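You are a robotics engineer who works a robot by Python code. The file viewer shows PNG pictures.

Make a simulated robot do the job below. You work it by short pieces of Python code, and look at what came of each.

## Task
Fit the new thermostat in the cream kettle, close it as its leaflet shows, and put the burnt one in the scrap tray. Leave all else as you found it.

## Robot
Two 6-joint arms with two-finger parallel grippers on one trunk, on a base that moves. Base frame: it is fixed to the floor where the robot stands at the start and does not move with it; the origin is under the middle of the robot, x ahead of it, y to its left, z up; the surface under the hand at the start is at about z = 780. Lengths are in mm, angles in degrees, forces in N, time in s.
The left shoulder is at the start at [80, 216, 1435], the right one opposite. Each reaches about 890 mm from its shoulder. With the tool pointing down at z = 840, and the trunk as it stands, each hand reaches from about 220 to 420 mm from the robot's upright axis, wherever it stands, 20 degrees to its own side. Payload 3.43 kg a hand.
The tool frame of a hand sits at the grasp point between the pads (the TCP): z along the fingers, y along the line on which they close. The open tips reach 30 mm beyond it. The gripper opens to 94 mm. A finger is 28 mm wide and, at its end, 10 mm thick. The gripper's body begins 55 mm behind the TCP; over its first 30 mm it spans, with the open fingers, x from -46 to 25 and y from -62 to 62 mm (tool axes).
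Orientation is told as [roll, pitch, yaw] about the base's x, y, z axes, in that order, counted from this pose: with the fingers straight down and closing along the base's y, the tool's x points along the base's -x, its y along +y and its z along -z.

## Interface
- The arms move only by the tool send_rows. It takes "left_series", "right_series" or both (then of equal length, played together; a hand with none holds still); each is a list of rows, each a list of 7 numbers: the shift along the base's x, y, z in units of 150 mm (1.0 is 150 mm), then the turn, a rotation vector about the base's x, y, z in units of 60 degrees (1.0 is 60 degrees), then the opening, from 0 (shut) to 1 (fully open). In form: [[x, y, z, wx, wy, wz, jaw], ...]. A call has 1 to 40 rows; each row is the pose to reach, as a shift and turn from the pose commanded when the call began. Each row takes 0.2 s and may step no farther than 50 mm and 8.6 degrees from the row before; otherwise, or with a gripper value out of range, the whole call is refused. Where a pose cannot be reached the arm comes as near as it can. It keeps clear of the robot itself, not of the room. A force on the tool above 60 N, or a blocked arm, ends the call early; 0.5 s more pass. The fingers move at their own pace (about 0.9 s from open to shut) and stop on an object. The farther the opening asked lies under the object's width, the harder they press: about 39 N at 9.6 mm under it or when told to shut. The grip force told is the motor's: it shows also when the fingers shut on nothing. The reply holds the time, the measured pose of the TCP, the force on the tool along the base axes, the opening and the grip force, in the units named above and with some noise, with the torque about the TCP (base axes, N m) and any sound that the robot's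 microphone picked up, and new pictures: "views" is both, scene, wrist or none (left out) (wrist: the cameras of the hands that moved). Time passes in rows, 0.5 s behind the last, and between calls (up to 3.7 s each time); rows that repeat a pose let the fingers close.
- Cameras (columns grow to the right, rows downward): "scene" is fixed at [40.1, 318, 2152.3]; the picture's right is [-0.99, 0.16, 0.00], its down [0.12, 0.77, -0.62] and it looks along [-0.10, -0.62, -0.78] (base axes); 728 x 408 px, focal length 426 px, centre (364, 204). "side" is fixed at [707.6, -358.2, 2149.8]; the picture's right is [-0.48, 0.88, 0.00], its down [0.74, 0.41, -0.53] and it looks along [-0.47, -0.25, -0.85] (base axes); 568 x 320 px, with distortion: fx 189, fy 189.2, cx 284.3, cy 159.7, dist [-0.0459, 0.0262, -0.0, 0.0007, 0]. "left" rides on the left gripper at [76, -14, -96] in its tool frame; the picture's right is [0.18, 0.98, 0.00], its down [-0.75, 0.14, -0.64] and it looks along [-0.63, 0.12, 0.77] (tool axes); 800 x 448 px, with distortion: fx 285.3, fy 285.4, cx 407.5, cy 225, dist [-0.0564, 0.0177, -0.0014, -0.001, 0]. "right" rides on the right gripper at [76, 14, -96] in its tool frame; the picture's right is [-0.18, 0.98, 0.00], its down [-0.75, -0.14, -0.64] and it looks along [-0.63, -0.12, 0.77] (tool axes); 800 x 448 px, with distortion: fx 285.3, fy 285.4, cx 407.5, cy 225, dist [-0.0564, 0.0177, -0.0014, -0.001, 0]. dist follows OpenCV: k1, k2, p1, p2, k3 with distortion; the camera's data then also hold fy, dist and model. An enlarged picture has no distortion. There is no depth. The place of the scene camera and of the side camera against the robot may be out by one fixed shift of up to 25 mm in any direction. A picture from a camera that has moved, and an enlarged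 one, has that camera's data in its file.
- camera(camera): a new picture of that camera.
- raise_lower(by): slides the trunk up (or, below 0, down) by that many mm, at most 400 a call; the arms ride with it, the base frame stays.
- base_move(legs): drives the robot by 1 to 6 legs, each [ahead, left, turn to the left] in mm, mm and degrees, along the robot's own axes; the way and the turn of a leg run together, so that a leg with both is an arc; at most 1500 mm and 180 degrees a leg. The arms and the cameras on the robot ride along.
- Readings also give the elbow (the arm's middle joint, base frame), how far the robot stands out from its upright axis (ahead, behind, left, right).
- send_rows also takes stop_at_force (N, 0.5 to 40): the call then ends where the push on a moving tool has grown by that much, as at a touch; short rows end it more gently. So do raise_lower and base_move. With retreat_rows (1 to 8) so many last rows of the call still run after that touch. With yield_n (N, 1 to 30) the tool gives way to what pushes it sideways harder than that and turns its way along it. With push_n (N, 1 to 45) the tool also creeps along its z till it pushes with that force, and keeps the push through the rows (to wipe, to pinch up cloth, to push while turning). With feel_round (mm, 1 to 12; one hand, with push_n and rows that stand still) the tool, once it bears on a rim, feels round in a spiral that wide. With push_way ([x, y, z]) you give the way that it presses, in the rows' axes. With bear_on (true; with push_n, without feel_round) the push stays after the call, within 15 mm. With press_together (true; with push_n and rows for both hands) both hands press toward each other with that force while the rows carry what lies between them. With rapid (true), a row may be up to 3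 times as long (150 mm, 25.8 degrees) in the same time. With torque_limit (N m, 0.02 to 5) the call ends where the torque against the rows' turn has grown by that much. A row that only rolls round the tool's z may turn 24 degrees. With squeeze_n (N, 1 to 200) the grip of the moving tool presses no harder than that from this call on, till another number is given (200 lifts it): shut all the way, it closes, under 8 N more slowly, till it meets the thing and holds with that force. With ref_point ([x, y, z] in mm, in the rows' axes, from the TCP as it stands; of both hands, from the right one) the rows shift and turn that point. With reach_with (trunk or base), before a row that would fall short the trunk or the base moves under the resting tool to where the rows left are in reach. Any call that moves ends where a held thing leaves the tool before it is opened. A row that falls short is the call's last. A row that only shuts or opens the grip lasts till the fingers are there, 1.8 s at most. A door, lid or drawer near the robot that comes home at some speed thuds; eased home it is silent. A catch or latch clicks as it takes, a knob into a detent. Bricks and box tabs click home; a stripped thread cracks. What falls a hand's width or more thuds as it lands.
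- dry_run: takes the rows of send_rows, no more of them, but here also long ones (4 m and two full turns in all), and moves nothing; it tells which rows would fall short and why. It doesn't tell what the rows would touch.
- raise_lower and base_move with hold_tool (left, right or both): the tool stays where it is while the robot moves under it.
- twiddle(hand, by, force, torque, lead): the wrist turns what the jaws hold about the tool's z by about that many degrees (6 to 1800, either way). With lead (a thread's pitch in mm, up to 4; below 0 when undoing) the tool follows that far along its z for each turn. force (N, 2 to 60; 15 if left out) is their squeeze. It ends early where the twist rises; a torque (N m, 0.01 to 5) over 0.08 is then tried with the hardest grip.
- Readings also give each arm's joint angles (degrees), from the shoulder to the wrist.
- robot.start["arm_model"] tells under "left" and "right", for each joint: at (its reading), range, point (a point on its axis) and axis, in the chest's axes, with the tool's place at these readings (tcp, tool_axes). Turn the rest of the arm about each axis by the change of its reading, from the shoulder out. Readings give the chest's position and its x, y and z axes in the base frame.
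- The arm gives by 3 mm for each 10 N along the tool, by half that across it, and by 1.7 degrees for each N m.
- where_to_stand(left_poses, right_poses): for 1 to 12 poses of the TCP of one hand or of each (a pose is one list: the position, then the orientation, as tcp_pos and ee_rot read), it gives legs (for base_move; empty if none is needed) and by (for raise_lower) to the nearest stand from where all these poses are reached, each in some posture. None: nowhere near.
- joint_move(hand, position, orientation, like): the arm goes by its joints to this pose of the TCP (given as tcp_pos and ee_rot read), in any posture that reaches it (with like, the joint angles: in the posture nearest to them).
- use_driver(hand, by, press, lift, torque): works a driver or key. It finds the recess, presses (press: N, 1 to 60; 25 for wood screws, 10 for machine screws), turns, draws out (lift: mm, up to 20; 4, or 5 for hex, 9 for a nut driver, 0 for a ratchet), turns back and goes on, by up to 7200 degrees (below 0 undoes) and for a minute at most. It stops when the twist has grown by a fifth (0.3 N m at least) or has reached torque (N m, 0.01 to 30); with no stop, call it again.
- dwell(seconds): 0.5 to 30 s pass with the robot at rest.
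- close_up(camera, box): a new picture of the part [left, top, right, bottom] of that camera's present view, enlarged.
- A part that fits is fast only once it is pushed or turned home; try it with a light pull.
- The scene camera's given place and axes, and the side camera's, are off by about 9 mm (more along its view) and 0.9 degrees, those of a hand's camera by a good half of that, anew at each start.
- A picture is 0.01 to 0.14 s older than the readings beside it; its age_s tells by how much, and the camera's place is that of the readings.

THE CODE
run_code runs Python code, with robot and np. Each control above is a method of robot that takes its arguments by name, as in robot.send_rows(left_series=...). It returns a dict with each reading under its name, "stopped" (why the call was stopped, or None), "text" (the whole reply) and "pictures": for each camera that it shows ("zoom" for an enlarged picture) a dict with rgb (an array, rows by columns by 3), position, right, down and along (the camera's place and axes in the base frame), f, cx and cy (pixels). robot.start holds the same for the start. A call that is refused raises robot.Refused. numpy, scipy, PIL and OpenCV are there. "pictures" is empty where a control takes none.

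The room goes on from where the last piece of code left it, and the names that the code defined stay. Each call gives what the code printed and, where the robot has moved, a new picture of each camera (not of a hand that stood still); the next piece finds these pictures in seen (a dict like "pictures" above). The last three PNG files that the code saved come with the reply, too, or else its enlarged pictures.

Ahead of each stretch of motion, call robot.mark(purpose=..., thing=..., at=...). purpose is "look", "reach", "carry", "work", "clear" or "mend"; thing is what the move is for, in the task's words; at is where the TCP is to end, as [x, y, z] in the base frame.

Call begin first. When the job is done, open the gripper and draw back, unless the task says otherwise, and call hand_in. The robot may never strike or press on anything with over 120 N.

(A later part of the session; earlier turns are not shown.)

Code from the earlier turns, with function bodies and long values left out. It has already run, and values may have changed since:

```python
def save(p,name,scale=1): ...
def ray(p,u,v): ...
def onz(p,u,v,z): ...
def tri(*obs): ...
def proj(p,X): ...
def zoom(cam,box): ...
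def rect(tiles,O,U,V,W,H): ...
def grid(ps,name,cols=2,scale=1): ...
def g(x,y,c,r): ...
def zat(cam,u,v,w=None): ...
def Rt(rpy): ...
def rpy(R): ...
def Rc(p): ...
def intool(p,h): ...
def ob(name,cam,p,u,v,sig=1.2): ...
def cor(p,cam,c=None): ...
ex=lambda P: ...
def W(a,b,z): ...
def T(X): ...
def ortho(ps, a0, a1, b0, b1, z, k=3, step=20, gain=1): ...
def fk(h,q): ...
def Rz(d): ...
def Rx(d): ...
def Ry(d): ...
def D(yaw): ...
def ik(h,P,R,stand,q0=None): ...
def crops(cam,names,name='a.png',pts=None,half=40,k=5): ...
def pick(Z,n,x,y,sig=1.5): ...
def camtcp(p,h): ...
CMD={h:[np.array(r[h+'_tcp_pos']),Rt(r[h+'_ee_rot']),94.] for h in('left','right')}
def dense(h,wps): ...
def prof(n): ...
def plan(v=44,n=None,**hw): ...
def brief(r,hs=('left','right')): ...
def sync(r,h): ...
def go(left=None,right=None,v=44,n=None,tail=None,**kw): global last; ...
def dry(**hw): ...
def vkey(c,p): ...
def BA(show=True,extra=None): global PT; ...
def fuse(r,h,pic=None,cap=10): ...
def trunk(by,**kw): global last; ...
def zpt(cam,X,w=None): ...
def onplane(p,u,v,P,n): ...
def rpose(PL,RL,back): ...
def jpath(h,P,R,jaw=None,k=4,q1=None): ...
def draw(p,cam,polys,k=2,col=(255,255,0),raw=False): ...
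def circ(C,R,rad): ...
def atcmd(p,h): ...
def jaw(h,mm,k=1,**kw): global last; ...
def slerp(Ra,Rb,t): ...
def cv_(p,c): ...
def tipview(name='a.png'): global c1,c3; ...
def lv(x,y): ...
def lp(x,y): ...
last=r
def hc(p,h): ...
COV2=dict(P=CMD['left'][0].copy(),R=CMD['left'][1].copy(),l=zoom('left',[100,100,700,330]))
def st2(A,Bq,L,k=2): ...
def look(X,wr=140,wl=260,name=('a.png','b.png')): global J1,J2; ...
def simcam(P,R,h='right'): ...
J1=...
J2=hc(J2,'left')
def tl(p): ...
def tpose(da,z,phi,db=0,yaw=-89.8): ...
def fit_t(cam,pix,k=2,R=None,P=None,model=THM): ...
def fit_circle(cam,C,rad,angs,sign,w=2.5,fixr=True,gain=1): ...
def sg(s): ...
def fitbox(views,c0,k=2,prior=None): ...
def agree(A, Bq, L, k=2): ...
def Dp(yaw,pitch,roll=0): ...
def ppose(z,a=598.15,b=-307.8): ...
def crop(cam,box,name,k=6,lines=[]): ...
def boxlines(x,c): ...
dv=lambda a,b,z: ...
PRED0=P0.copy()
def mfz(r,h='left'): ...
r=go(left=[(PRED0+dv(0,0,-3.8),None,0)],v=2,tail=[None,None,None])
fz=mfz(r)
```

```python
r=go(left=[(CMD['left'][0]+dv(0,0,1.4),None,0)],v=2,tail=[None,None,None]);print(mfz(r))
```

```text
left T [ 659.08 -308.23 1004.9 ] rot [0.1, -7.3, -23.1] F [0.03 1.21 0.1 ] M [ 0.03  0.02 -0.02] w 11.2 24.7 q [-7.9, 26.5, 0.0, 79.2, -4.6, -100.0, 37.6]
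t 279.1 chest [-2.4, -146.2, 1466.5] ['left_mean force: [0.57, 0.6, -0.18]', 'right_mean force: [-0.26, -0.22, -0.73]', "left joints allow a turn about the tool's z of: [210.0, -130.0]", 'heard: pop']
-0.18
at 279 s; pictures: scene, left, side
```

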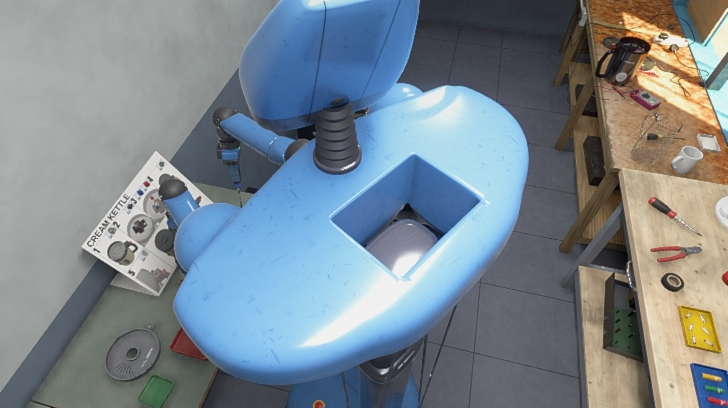

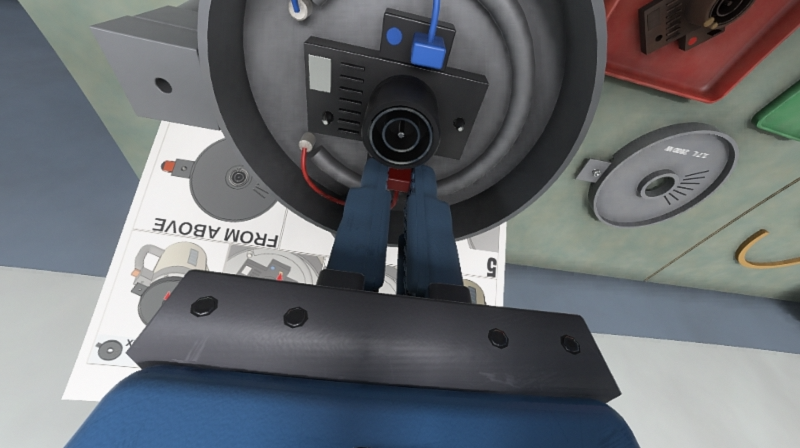

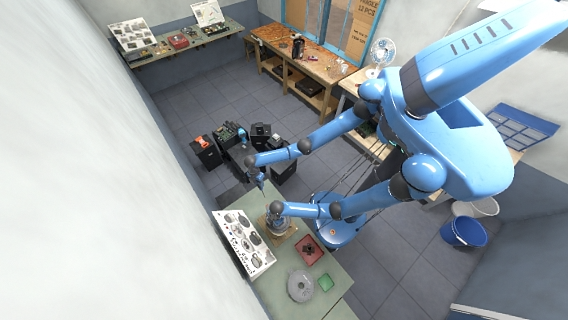

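```python
r=go(left=[(PRED0+dv(0,0,9),None,0)],v=4)
r=go(left=[(PRED0+dv(0,0,0),None,0)],v=3,stop_at_force=4)
if not r['stopped']:
    r=go(left=[(PRED0+dv(0,0,-9),None,0)],v=2,stop_at_force=18,tail=[None,None,None]);fz=mfz(r)
    if 'snap' in r['text']:
        for i in range(5):
            if fz<-1.9 or 'pop' in r['text']: break
            stp=(fz+2.7)/(2.2 if i==0 else 2.8)
            r=go(left=[(CMD['left'][0]+dv(0,0,stp),None,0)],v=(1.5 if i==0 else 0.4),tail=[None,None,None]);fz=mfz(r);print('step',round(stp,2),fz)
```

```text
left T [ 657.5  -308.36 1014.3 ] rot [0.0, -7.3, -23.1] F [0.44 1.27 0.8 ] M [ 0.    0.   -0.01] w 11.2 24.6 q [-7.9, 26.5, 0.0, 80.7, -4.6, -101.5, 37.4]
t 280.2 chest [-2.5, -146.4, 1466.4] ["left joints allow a turn about the tool's z of: [210.0, -130.0]"]
left T [ 658.5  -308.92 1003.5 ] rot [0.1, -7.3, -23.1] F [-0.13  1.58  0.6 ] M [ 0.01 -0.03  0.02] w 11.2 24.6 q [-7.9, 26.4, 0.0, 79.2, -4.6, -99.9, 37.6]
t 281.7 chest [-2.4, -146.3, 1466.4] ["left joints allow a turn about the tool's z of: [210.0, -130.0]"]
left T [ 659.89 -308.1  1002.  ] rot [0.0, -7.7, -23.3] F [ 0.8   2.19 11.7 ] M [0.07 0.01 0.08] w 11.2 25.0 q [-7.9, 26.3, 0.0, 78.8, -4.8, -99.0, 37.3]
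t 283.9 chest [-4.5, -145.4, 1466.5] ['left_mean force: [1.99, 1.56, 12.54]', 'right_mean force: [0.14, 0.12, -0.87]', "left joints allow a turn about the tool's z of: [210.0, -130.0]", 'heard: snap']
left T [ 660.11 -308.12 1002.  ] rot [0.0, -7.3, -23.4] F [-0.67  0.04 -1.5 ] M [0.04 0.01 0.  ] w 11.2 24.5 q [-7.9, 26.2, 0.0, 79.0, -4.7, -99.3, 37.1]
t 286.0 chest [-2.7, -146.7, 1466.6] ['left_mean force: [-0.55, 0.41, -1.84]', 'right_mean force: [-0.25, -0.37, -0.96]', "left joints allow a turn about the tool's z of: [210.0, -130.0]"]
step 6.93 -1.84
left T [ 660.24 -308.17 1002.  ] rot [-0.1, -7.5, -23.5] F [-1.61  0.72 -1.2 ] M [ 0.01  0.   -0.03] w 11.2 24.8 q [-7.9, 26.2, 0.0, 79.0, -4.6, -99.3, 37.1]
t 286.9 chest [-2.7, -146.7, 1466.6] ['left_mean force: [-0.55, 0.94, -1.84]', 'right_mean force: [-0.2, -0.06, -0.93]', "left joints allow a turn about the tool's z of: [210.0, -130.0]"]
step 0.31 -1.84
left T [ 660.24 -308.17 1002.  ] rot [-0.1, -7.5, -23.5] F [-0.79 -0.45 -1.6 ] M [ 0.05 -0.02 -0.01] w 11.2 24.7 q [-7.9, 26.2, 0.0, 79.0, -4.6, -99.3, 37.1]
t 287.8 chest [-2.7, -146.7, 1466.6] ['left_mean force: [-0.79, 0.18, -2.13]', 'right_mean force: [-0.04, -0.02, -0.92]', "left joints allow a turn about the tool's z of: [210.0, -130.0]"]
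step 0.31 -2.13
at 288 s; pictures: scene, left, side
```

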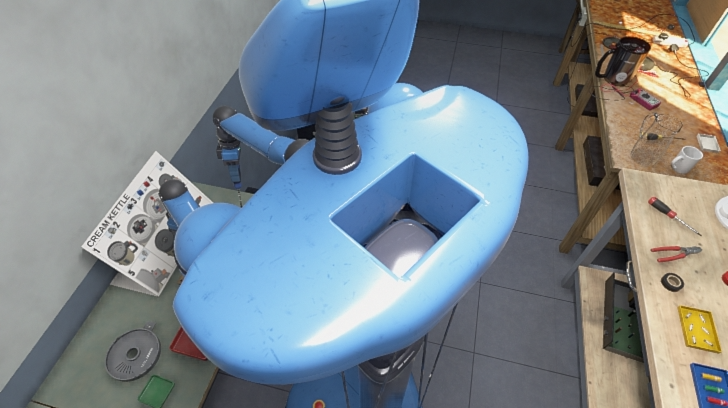

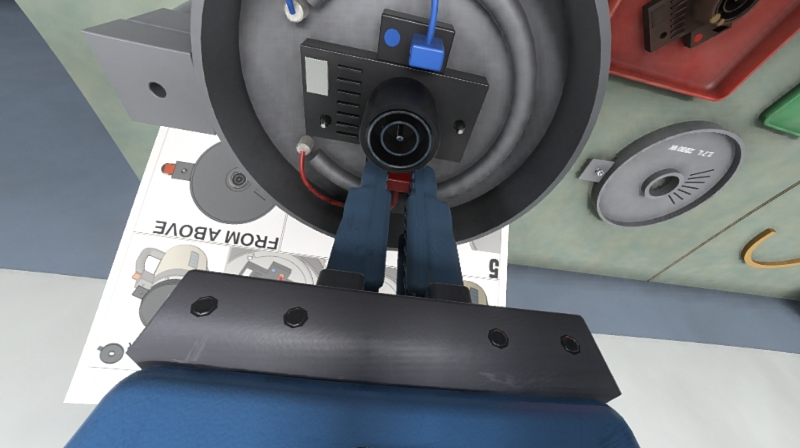

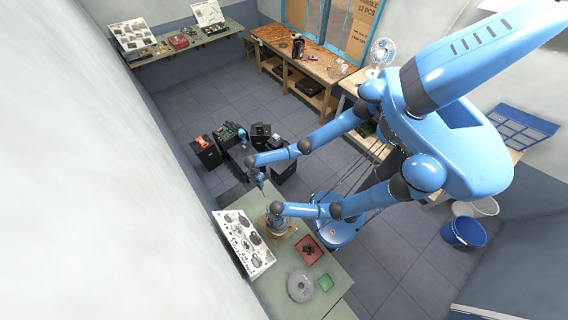

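```python
for i in range(4):
    r=go(left=[(CMD['left'][0]+dv(0,0,0.5),None,0)],v=0.25,tail=[None,None,None]);fz=mfz(r);print('step',fz)
    if fz<-2.9 or 'pop' in r['text']: break
```

```text
left T [ 660.44 -307.87 1002.7 ] rot [0.0, -7.5, -23.3] F [0.7  0.41 1.4 ] M [ 0.01 -0.01  0.01] w 11.2 24.8 q [-7.9, 26.2, 0.0, 79.3, -4.7, -99.5, 37.1]
t 289.3 chest [-2.6, -146.7, 1466.6] ['left_mean force: [0.82, 0.23, 0.19]', 'right_mean force: [0.04, -0.05, -0.89]', "left joints allow a turn about the tool's z of: [210.0, -130.0]", 'heard: pop']
step 0.19
at 289 s; pictures: scene, side
```

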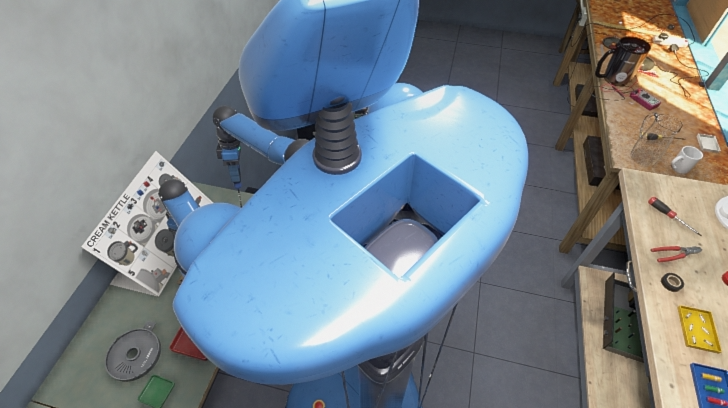

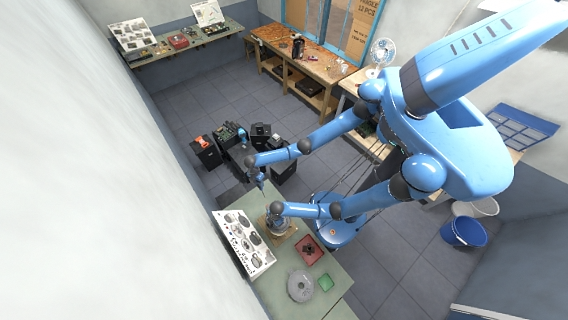

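```python
import linecache
r=go(left=[(PRED0+dv(0,0,9),None,0)],v=4)
r=go(left=[(PRED0+dv(0,0,0),None,0)],v=3,stop_at_force=4)
if not r['stopped']:
    r=go(left=[(PRED0+dv(0,0,-9),None,0)],v=2,stop_at_force=18,tail=[None,None,None]);fz=mfz(r)
    if 'snap' in r['text']:
        stp=(fz+1.8)/2.2
        r=go(left=[(CMD['left'][0]+dv(0,0,stp),None,0)],v=1.2,tail=[None,None,None]);fz=mfz(r);print('step',round(stp,2),fz)
```

```text
left T [ 659.02 -308.37 1013.8 ] rot [0.0, -7.4, -23.3] F [ 0.6   0.37 -0.8 ] M [ 0.01 -0.02  0.  ] w 11.2 24.7 q [-7.9, 26.4, 0.0, 80.9, -4.7, -101.4, 37.0]
t 290.6 chest [-2.7, -146.7, 1466.6] ["left joints allow a turn about the tool's z of: [210.0, -130.0]"]
STOPPED stopped in row 5 (left hand): the force on the tool changed by as much as was asked; the commanded pose now lies on the row's line, as far along as the tool got
left T [ 658.58 -307.58 1009.  ] rot [0.1, -7.4, -23.5] F [-1.02  0.11  0.2 ] M [ 0.03  0.02 -0.02] w 11.2 24.5 q [-7.9, 26.3, 0.0, 80.3, -4.7, -100.7, 37.0]
t 292.1 chest [-3.0, -146.4, 1466.6] ["left joints allow a turn about the tool's z of: [210.0, -130.0]", "stopped in row 5 (left hand): the force on the tool changed by as much as was asked; the commanded pose now lies on the row's line, as far along as the tool got"]
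at 292 s; pictures: scene, left, side
```

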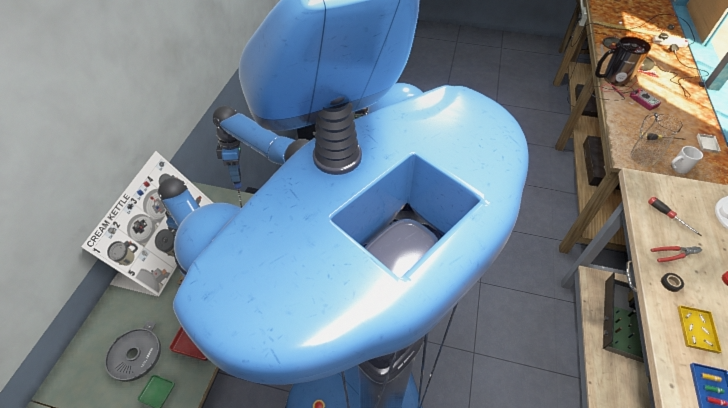

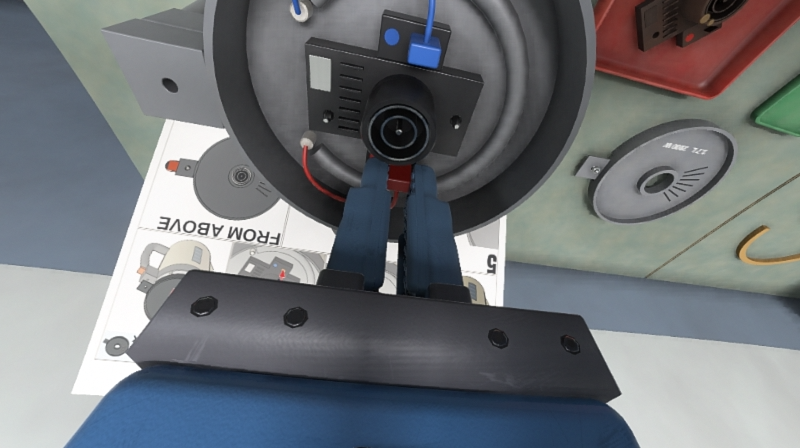

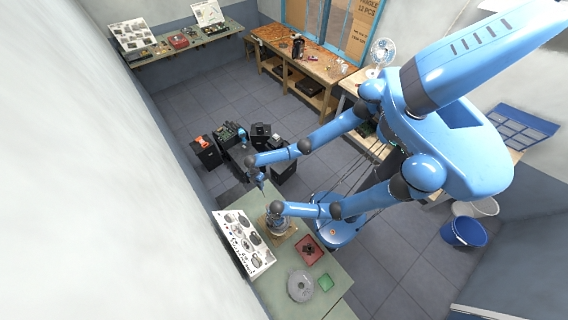

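```python
look(W(657,-309,973),110,170);print(T(CMD['left'][0]))
```

```text
left est [ 658.38 -307.52 1009.09] [  0.11  -7.39 -23.5 ] [array([ 658.58, -307.58, 1009.  ]), array([ 656.6 , -307.04, 1009.93])]
right est [ 594.16 -550.81 1050.19] [10.88 -4.25 -1.71] [array([ 593.99, -550.71, 1049.5 ]), array([ 593.24, -549.74, 1051.  ])]
[ 658.38 -307.52 1009.09]
at 292 s; pictures: a.png, b.png
```

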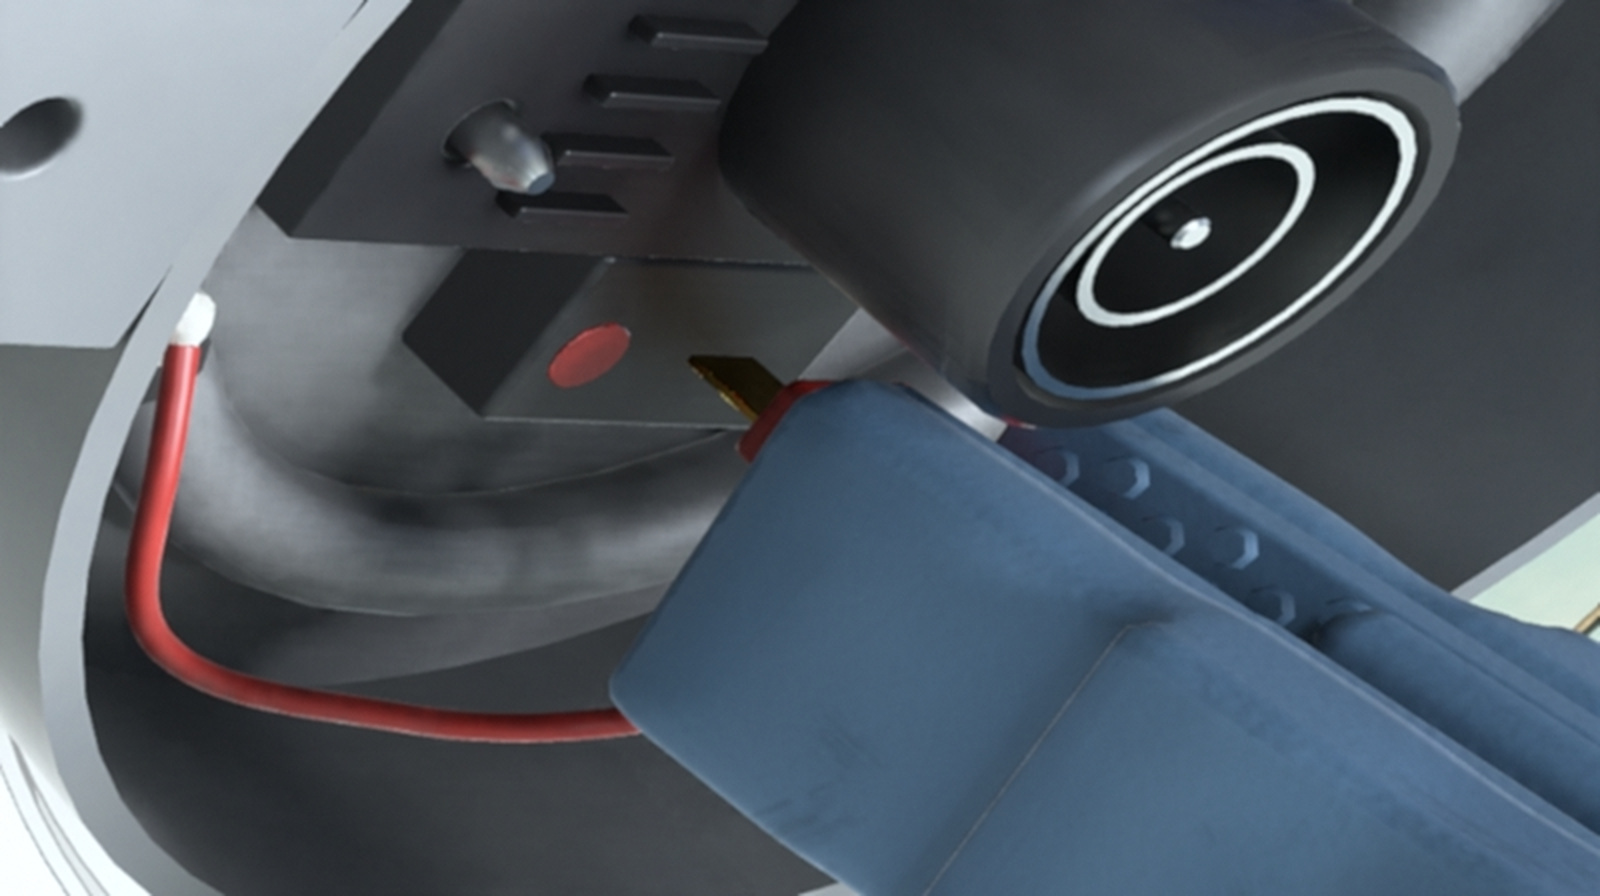

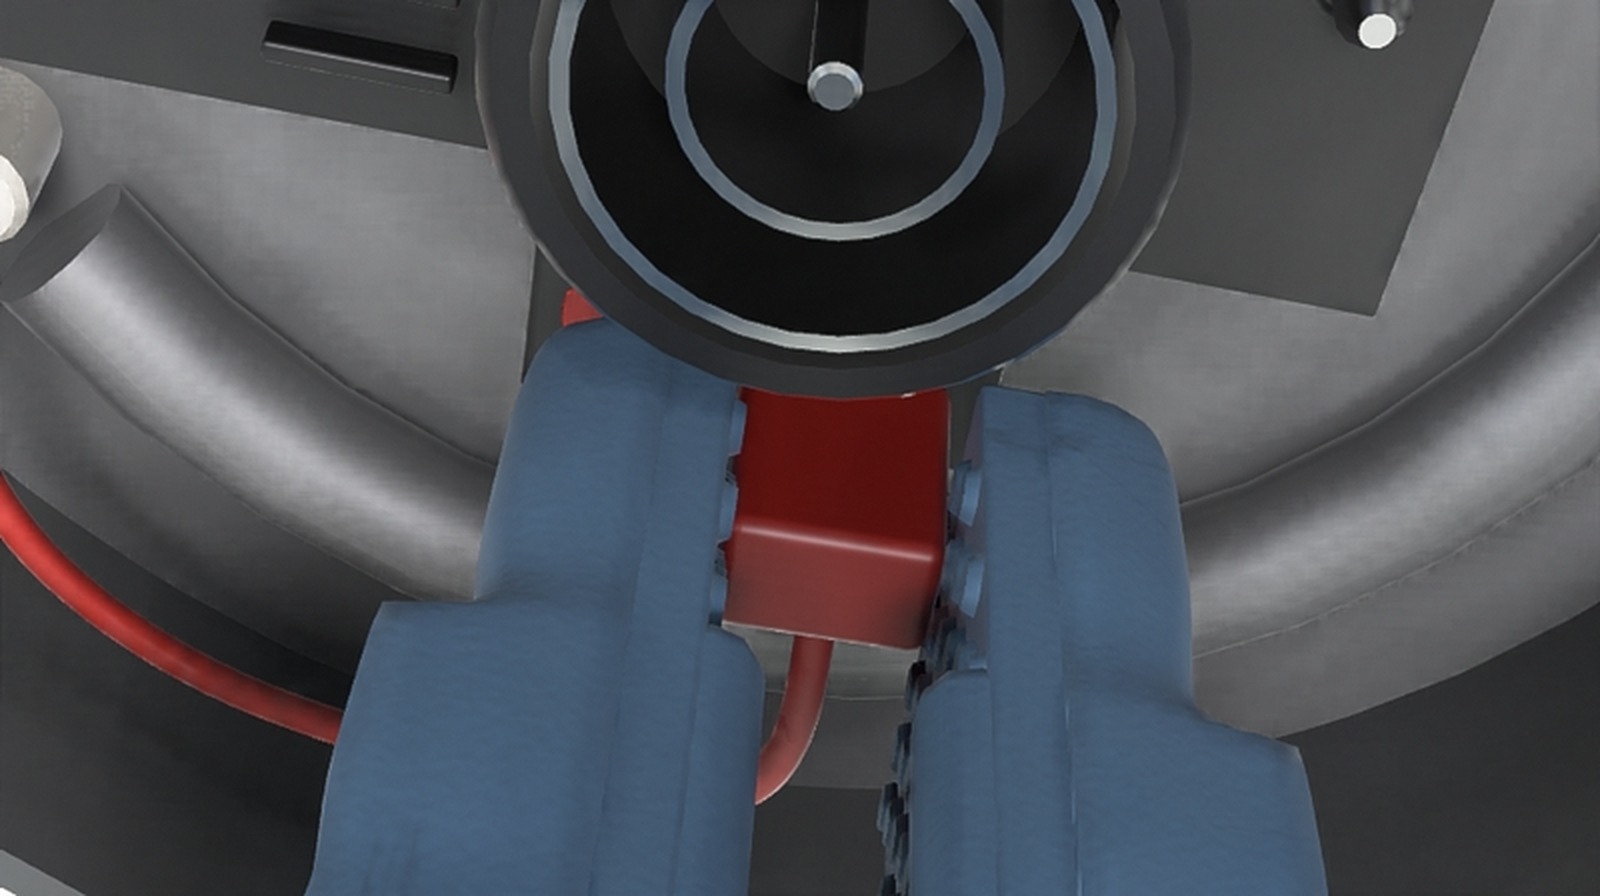

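```python
P0=CMD['left'][0].copy();PRED1=P0+dv(1.5,-0.6,-3.8)
r=go(left=[(P0+dv(0.7,-0.3,0.8),None,0),(P0+dv(1.5,-0.6,0.5),None,0),(PRED1,None,0)],v=1.5,stop_at_force=4)
if not r['stopped']:
    r=go(left=[(PRED1+dv(0,0,-8.5),None,0)],v=2,stop_at_force=18,tail=[None,None,None]);fz=mfz(r)
    if 'snap' in r['text']:
        stp=(fz+1.6)/2.2
        r=go(left=[(CMD['left'][0]+dv(0,0,stp),None,0)],v=1.2,tail=[None,None,None]);fz=mfz(r);print('step',round(stp,2),fz)
```

```text
left T [ 659.01 -310.11 1007.  ] rot [0.0, -7.3, -23.5] F [-0.37  1.37  2.2 ] M [ 0.04 -0.01 -0.01] w 11.2 24.5 q [-7.9, 26.6, 0.0, 79.3, -4.7, -100.0, 37.1]
t 293.6 chest [-3.4, -146.1, 1467.2] ["left joints allow a turn about the tool's z of: [210.0, -130.0]"]
left T [ 659.91 -309.18 1001.3 ] rot [-0.1, -7.3, -23.5] F [-3.14  0.73  8.8 ] M [0.08 0.09 0.06] w 11.2 25.0 q [-7.8, 26.5, 0.0, 78.5, -4.6, -99.1, 37.1]
t 296.0 chest [-5.2, -146.0, 1465.9] ['left_mean force: [-0.79, 1.37, 8.72]', 'right_mean force: [-0.3, -0.07, -1.06]', "left joints allow a turn about the tool's z of: [210.0, -130.0]", 'heard: snap']
left T [ 660.05 -309.23 1001.4 ] rot [0.0, -7.3, -23.5] F [-2.59  0.2  -0.3 ] M [-0.04  0.02  0.11] w 11.2 25.2 q [-7.8, 26.4, 0.0, 78.7, -4.6, -99.3, 37.1]
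t 298.6 chest [-4.0, -147.1, 1465.8] ['left_mean force: [-1.31, 0.91, 0.94]', 'right_mean force: [0.0, 0.1, -0.71]', "left joints allow a turn about the tool's z of: [210.0, -130.0]"]
step 4.69 0.94
at 299 s; pictures: scene, left, side
```

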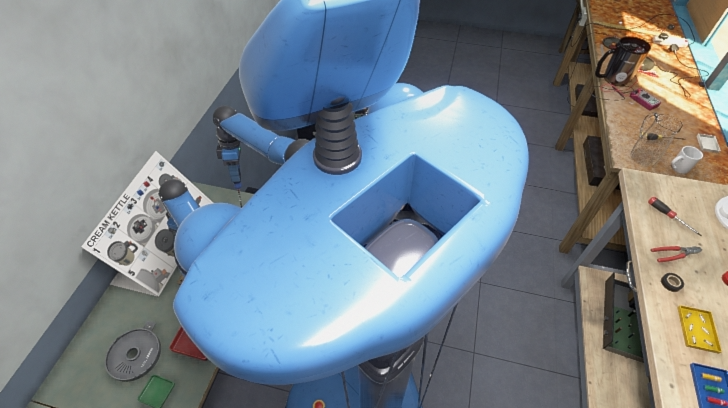

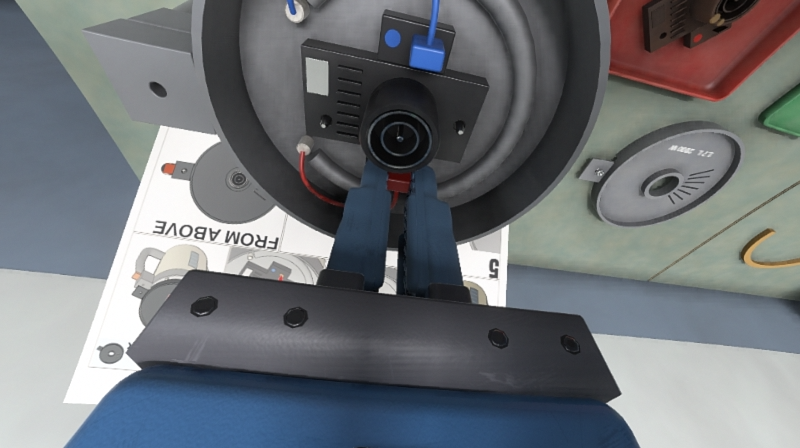

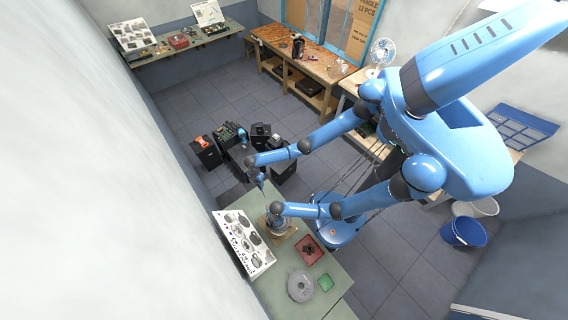

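```python
r=go(left=[(CMD['left'][0]+dv(0,0,1.3),None,0)],v=0.4,tail=[None,None,None]);fz=mfz(r);print(fz)
```

```text
left T [ 659.65 -309.84 1002.2 ] rot [0.1, -7.3, -23.5] F [-1.6   0.19 -2.7 ] M [0.02 0.06 0.03] w 11.2 24.9 q [-7.8, 26.5, 0.0, 78.6, -4.6, -99.4, 37.1]
t 300.5 chest [-3.8, -147.4, 1465.7] ['left_mean force: [-1.92, 1.14, -1.79]', 'right_mean force: [0.18, 0.07, -0.95]', "left joints allow a turn about the tool's z of: [210.0, -130.0]"]
-1.79
at 301 s; pictures: scene, side
```

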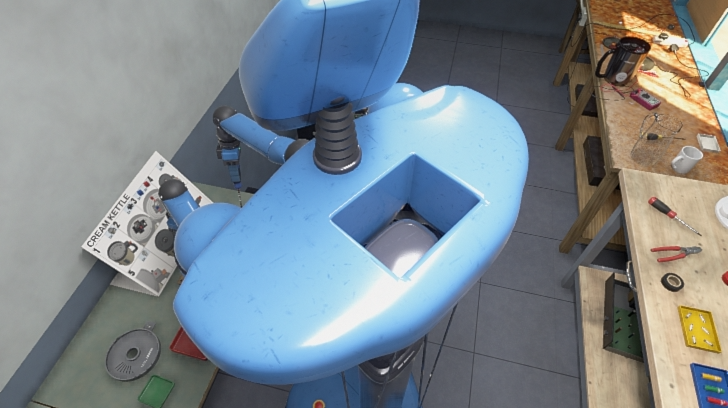

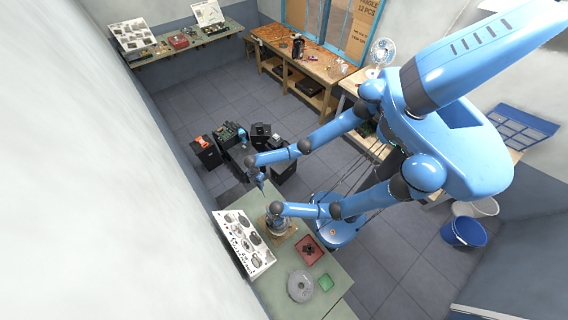

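```python
Pup=W(661,-305,1040)
robot.mark(purpose='clear',thing='red plug',at=Pup.tolist())
r=go(left=[(CMD['left'][0]+dv(0,0,-1),None,20)],v=2,tail=[20])
r=go(left=[(W(661,-308.5,1016),None,20),(Pup,Dp(0,-3),26)],v=14)
look(W(630,-312,966),220,380)
```

```text
left T [ 661.45 -309.72 1001.3 ] rot [0.1, -7.2, -23.5] F [-1.04 -0.12 -0.6 ] M [0.01 0.   0.01] w 20.3 0.0 q [-7.8, 26.6, 0.0, 78.3, -4.6, -99.2, 37.2]
t 302.0 chest [-3.6, -147.5, 1465.7] ["left joints allow a turn about the tool's z of: [210.0, -130.0]"]
left T [ 662.09 -305.86 1040.5 ] rot [-0.1, -2.9, -22.8] F [ 0.14 -0.59 -0.1 ] M [0.01 0.   0.02] w 25.1 0.1 q [-6.3, 29.6, 0.0, 80.6, -1.7, -107.8, 36.6]
t 303.6 chest [-3.8, -147.4, 1465.7] ["left joints allow a turn about the tool's z of: [200.0, -130.0]"]
left est [ 660.95 -305.23 1039.93] [ -0.02  -2.98 -23.06] [array([ 662.09, -305.86, 1040.5 ]), array([ 659.57, -306.54, 1038.89])]
right est [ 594.15 -550.77 1050.2 ] [10.88 -4.25 -1.71] [array([ 594.41, -550.42, 1049.5 ]), array([ 593.38, -549.79, 1051.01])]
at 304 s; pictures: scene, left, side, a.png, b.png
```

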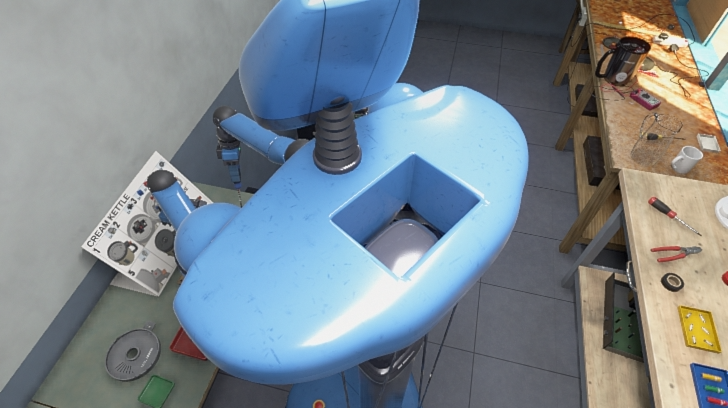

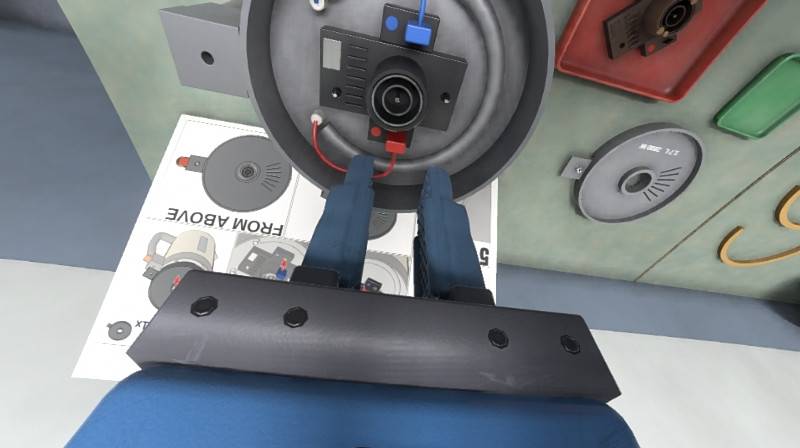

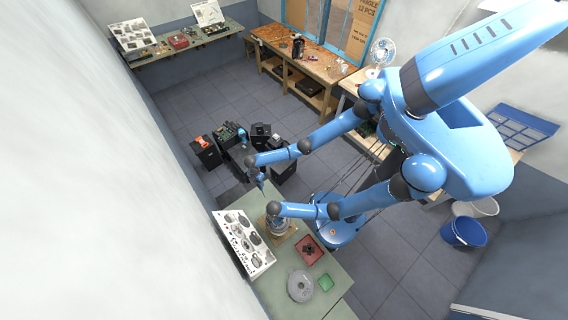

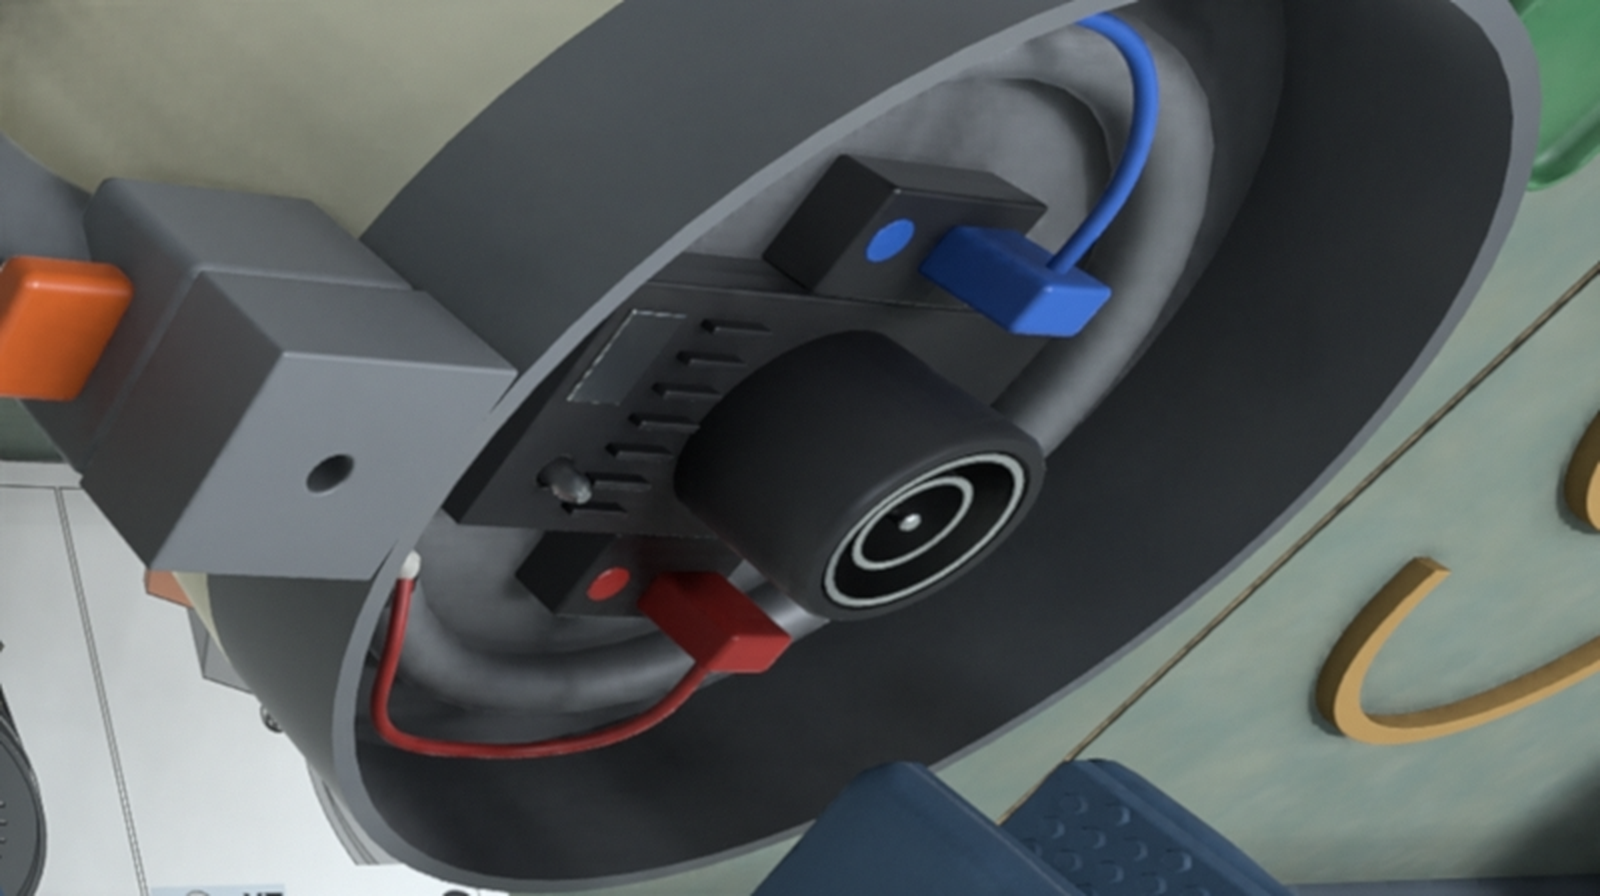

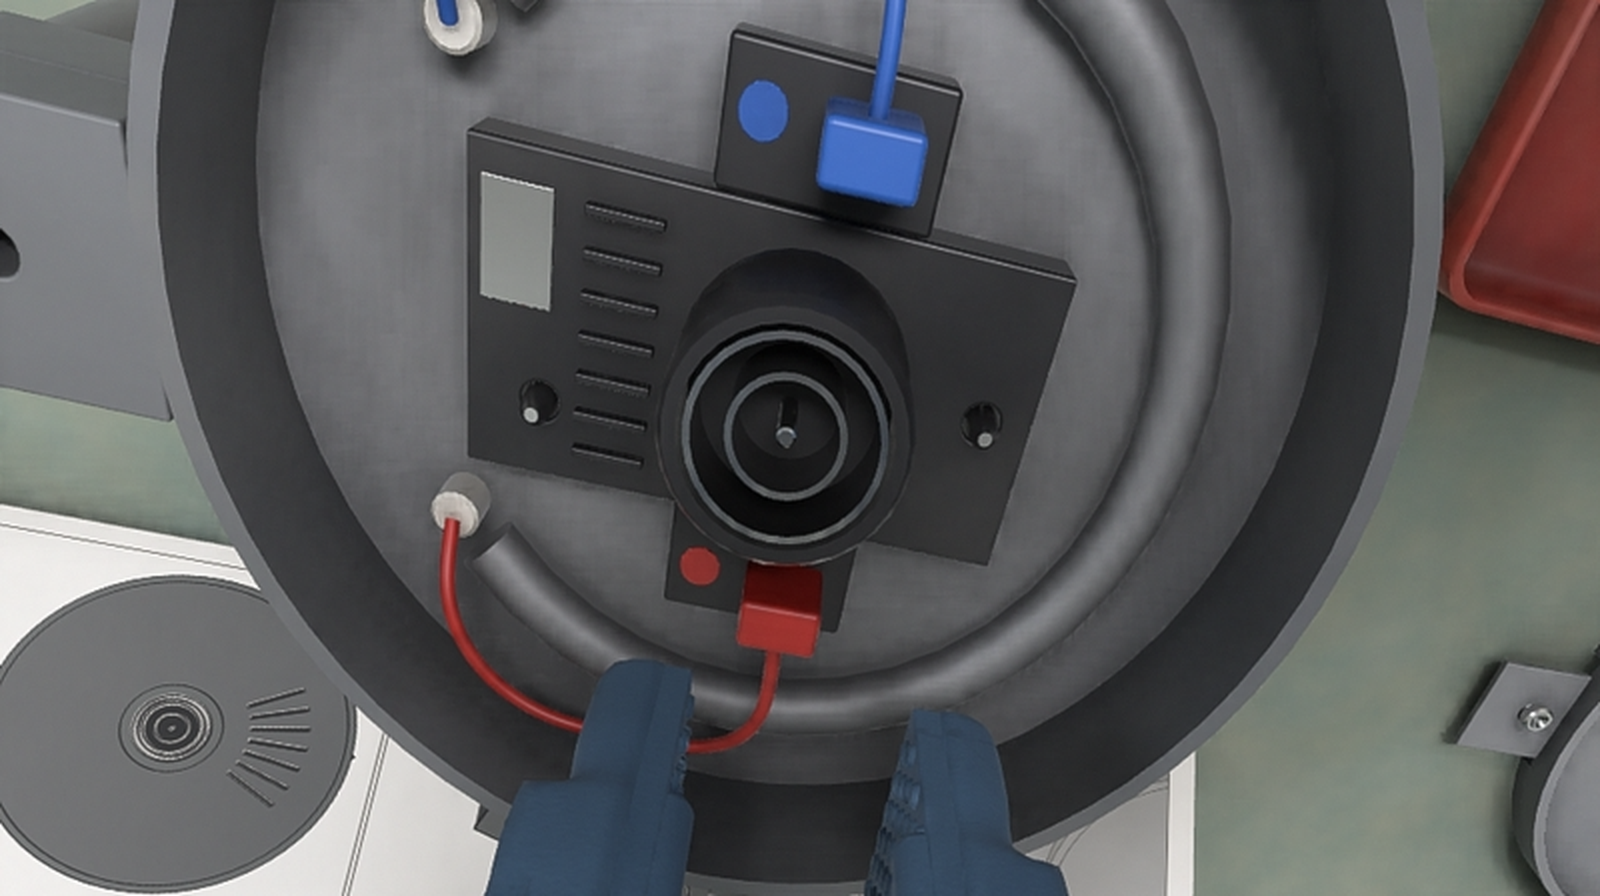

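```python
L=[('hubpin',(910,521),(786,435)),('red dot',(608,584),(699,566)),('blue dot',(890,240),(763,110)),('red +-+',(709,673),(736,646)),('red +++',(770,674),(813,658)),('red -++',(791,637),(820,615)),('blue +-+',(1007,335),(817,189)),('blue +++',(1077,338),(915,207)),('blue -++',(1112,293),(929,136)),('p2',(585,498),(531,414))]
A=agree(J1,J2,[(u,v) for _,u,v in L]);o=st2(A,J2,L)
KF=dict(r=A,l=J2,o=o,rraw=J1)
Z=hc(zpt('left',W(627,-405,981),160),'left');save(Z,'a.png',2);KF['hole']=Z
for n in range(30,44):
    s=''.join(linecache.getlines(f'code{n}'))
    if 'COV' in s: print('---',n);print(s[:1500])
```

```text
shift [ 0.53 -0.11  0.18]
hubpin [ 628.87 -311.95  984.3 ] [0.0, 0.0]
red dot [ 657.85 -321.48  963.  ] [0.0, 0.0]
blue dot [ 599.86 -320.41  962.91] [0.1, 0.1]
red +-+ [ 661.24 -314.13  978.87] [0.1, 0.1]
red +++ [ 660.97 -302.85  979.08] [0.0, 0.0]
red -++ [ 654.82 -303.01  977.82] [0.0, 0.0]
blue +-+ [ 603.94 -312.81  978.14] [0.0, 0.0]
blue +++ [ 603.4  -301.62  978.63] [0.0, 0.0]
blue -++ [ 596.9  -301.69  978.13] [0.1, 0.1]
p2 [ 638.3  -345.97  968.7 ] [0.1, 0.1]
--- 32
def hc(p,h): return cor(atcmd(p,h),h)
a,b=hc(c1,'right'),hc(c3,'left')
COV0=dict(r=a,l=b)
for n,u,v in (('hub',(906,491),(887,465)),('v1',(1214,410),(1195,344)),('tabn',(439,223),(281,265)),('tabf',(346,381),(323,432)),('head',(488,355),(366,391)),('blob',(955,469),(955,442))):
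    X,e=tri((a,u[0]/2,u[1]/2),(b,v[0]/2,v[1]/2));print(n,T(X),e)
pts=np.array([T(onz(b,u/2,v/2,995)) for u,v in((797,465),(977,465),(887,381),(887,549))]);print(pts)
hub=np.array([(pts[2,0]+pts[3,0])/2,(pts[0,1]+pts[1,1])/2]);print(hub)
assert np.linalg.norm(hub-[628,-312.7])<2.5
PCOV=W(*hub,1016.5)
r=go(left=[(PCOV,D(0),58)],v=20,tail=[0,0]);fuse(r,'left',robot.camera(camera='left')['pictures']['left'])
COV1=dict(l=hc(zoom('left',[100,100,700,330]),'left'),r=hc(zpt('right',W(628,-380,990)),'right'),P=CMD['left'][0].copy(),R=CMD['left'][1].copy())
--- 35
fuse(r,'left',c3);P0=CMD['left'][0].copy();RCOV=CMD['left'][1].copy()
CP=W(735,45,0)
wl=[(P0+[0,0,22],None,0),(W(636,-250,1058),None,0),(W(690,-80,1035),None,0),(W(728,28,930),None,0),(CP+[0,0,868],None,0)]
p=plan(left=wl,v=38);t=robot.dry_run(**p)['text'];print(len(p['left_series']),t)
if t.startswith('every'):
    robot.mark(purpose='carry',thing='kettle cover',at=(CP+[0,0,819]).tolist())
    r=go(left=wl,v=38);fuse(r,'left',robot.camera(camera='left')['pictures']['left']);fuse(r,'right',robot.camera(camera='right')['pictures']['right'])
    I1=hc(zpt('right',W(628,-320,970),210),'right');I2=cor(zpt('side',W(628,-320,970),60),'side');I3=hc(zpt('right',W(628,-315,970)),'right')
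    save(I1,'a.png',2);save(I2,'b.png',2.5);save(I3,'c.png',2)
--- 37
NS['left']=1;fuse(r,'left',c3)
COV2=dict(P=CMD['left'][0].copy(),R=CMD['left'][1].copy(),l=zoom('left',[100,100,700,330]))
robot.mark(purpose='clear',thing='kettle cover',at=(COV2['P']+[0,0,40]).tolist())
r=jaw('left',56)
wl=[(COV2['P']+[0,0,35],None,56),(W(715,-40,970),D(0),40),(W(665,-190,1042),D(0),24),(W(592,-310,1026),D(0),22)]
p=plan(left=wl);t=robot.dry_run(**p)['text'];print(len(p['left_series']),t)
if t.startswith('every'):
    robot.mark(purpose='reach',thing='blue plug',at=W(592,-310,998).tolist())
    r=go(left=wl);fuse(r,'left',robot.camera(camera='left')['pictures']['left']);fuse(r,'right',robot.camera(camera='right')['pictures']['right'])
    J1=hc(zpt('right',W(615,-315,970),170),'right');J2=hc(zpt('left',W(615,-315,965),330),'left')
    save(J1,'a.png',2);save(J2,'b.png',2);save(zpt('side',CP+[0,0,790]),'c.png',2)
at 304 s; pictures: a.png
```

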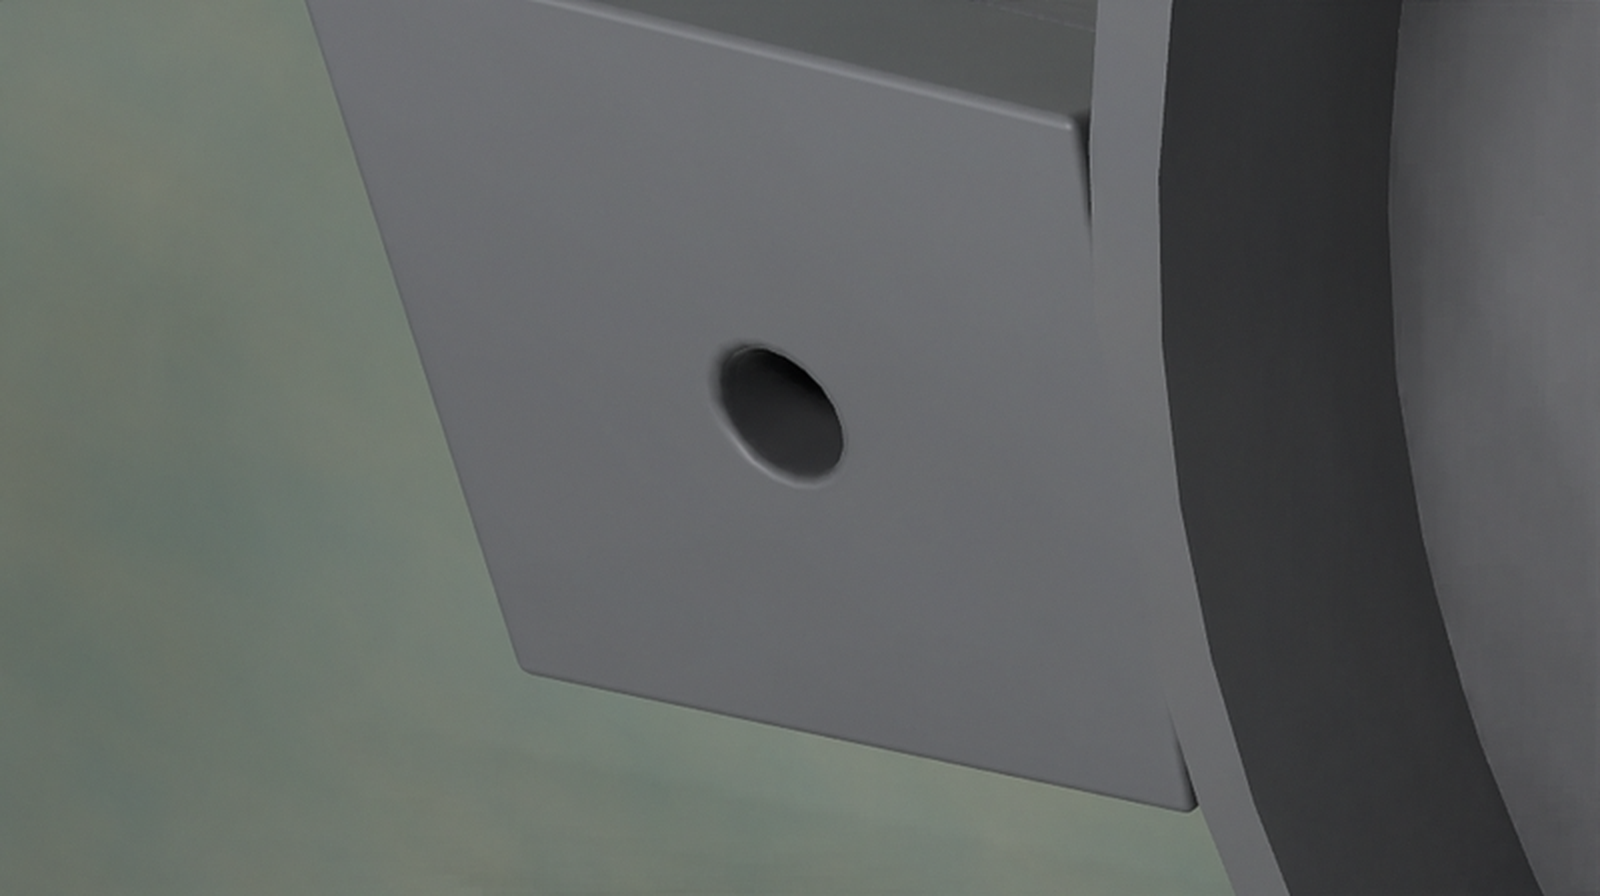

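```python
o2=st2(A,Z,[('hole',(330,473),(779,414)),('c+-',(150,570),(521,671)),('c-+',(514,371),(1073,124))]);KF['o'].update(o2)
d=o2['hole']-o['hubpin'];print('yaw',np.degrees(np.arctan2(d[0],-d[1])),np.hypot(d[0],d[1]))
C2=COV2['P'];print(T(C2))
wl=[(W(675,-190,1040),D(0),40),(W(715,-40,975),COV2['R'],56),(C2+dv(-3,-8,75),COV2['R'],60),(C2+[0,0,35],COV2['R'],60)]
p=plan(left=wl);t=robot.dry_run(**p)['text'];print(len(p['left_series']),t)
if t.startswith('every'):
    robot.mark(purpose='reach',thing='kettle cover',at=C2.tolist())
    r=go(left=wl,squeeze_n=200);fuse(r,'left',robot.camera(camera='left')['pictures']['left'])
    c3=hc(zoom('left',[100,0,700,330]),'left');save(c3,'a.png',2);save(COV2['l'],'b.png',2)
```

```text
hole [ 627.21 -404.63  981.31] [0.1, 0.1]
c+- [ 642.62 -421.66  981.36] [0.1, 0.1]
c-+ [ 611.96 -387.74  980.86] [0.1, 0.1]
yaw -1.0235801375474598 92.68746924549136
[734.86  43.14 820.52]
13 every row is in reach
left T [736.64  43.39 854.  ] rot [0.1, -0.1, -23.0] F [-0.25 -0.43 -0.2 ] M [ 0.    0.   -0.01] w 59.1 0.1 q [34.5, 27.6, 0.0, 50.3, -0.1, -77.8, -3.8]
t 306.7 chest [-3.7, -147.5, 1465.8] ["left joints allow a turn about the tool's z of: [160.0, -170.0]"]
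left est [735.05  43.23 855.37] [  0.15  -0.03 -23.04] [array([736.64,  43.39, 854.  ]), array([735.21,  43.77, 855.38])]
at 307 s; pictures: scene, left, side, a.png, b.png
```

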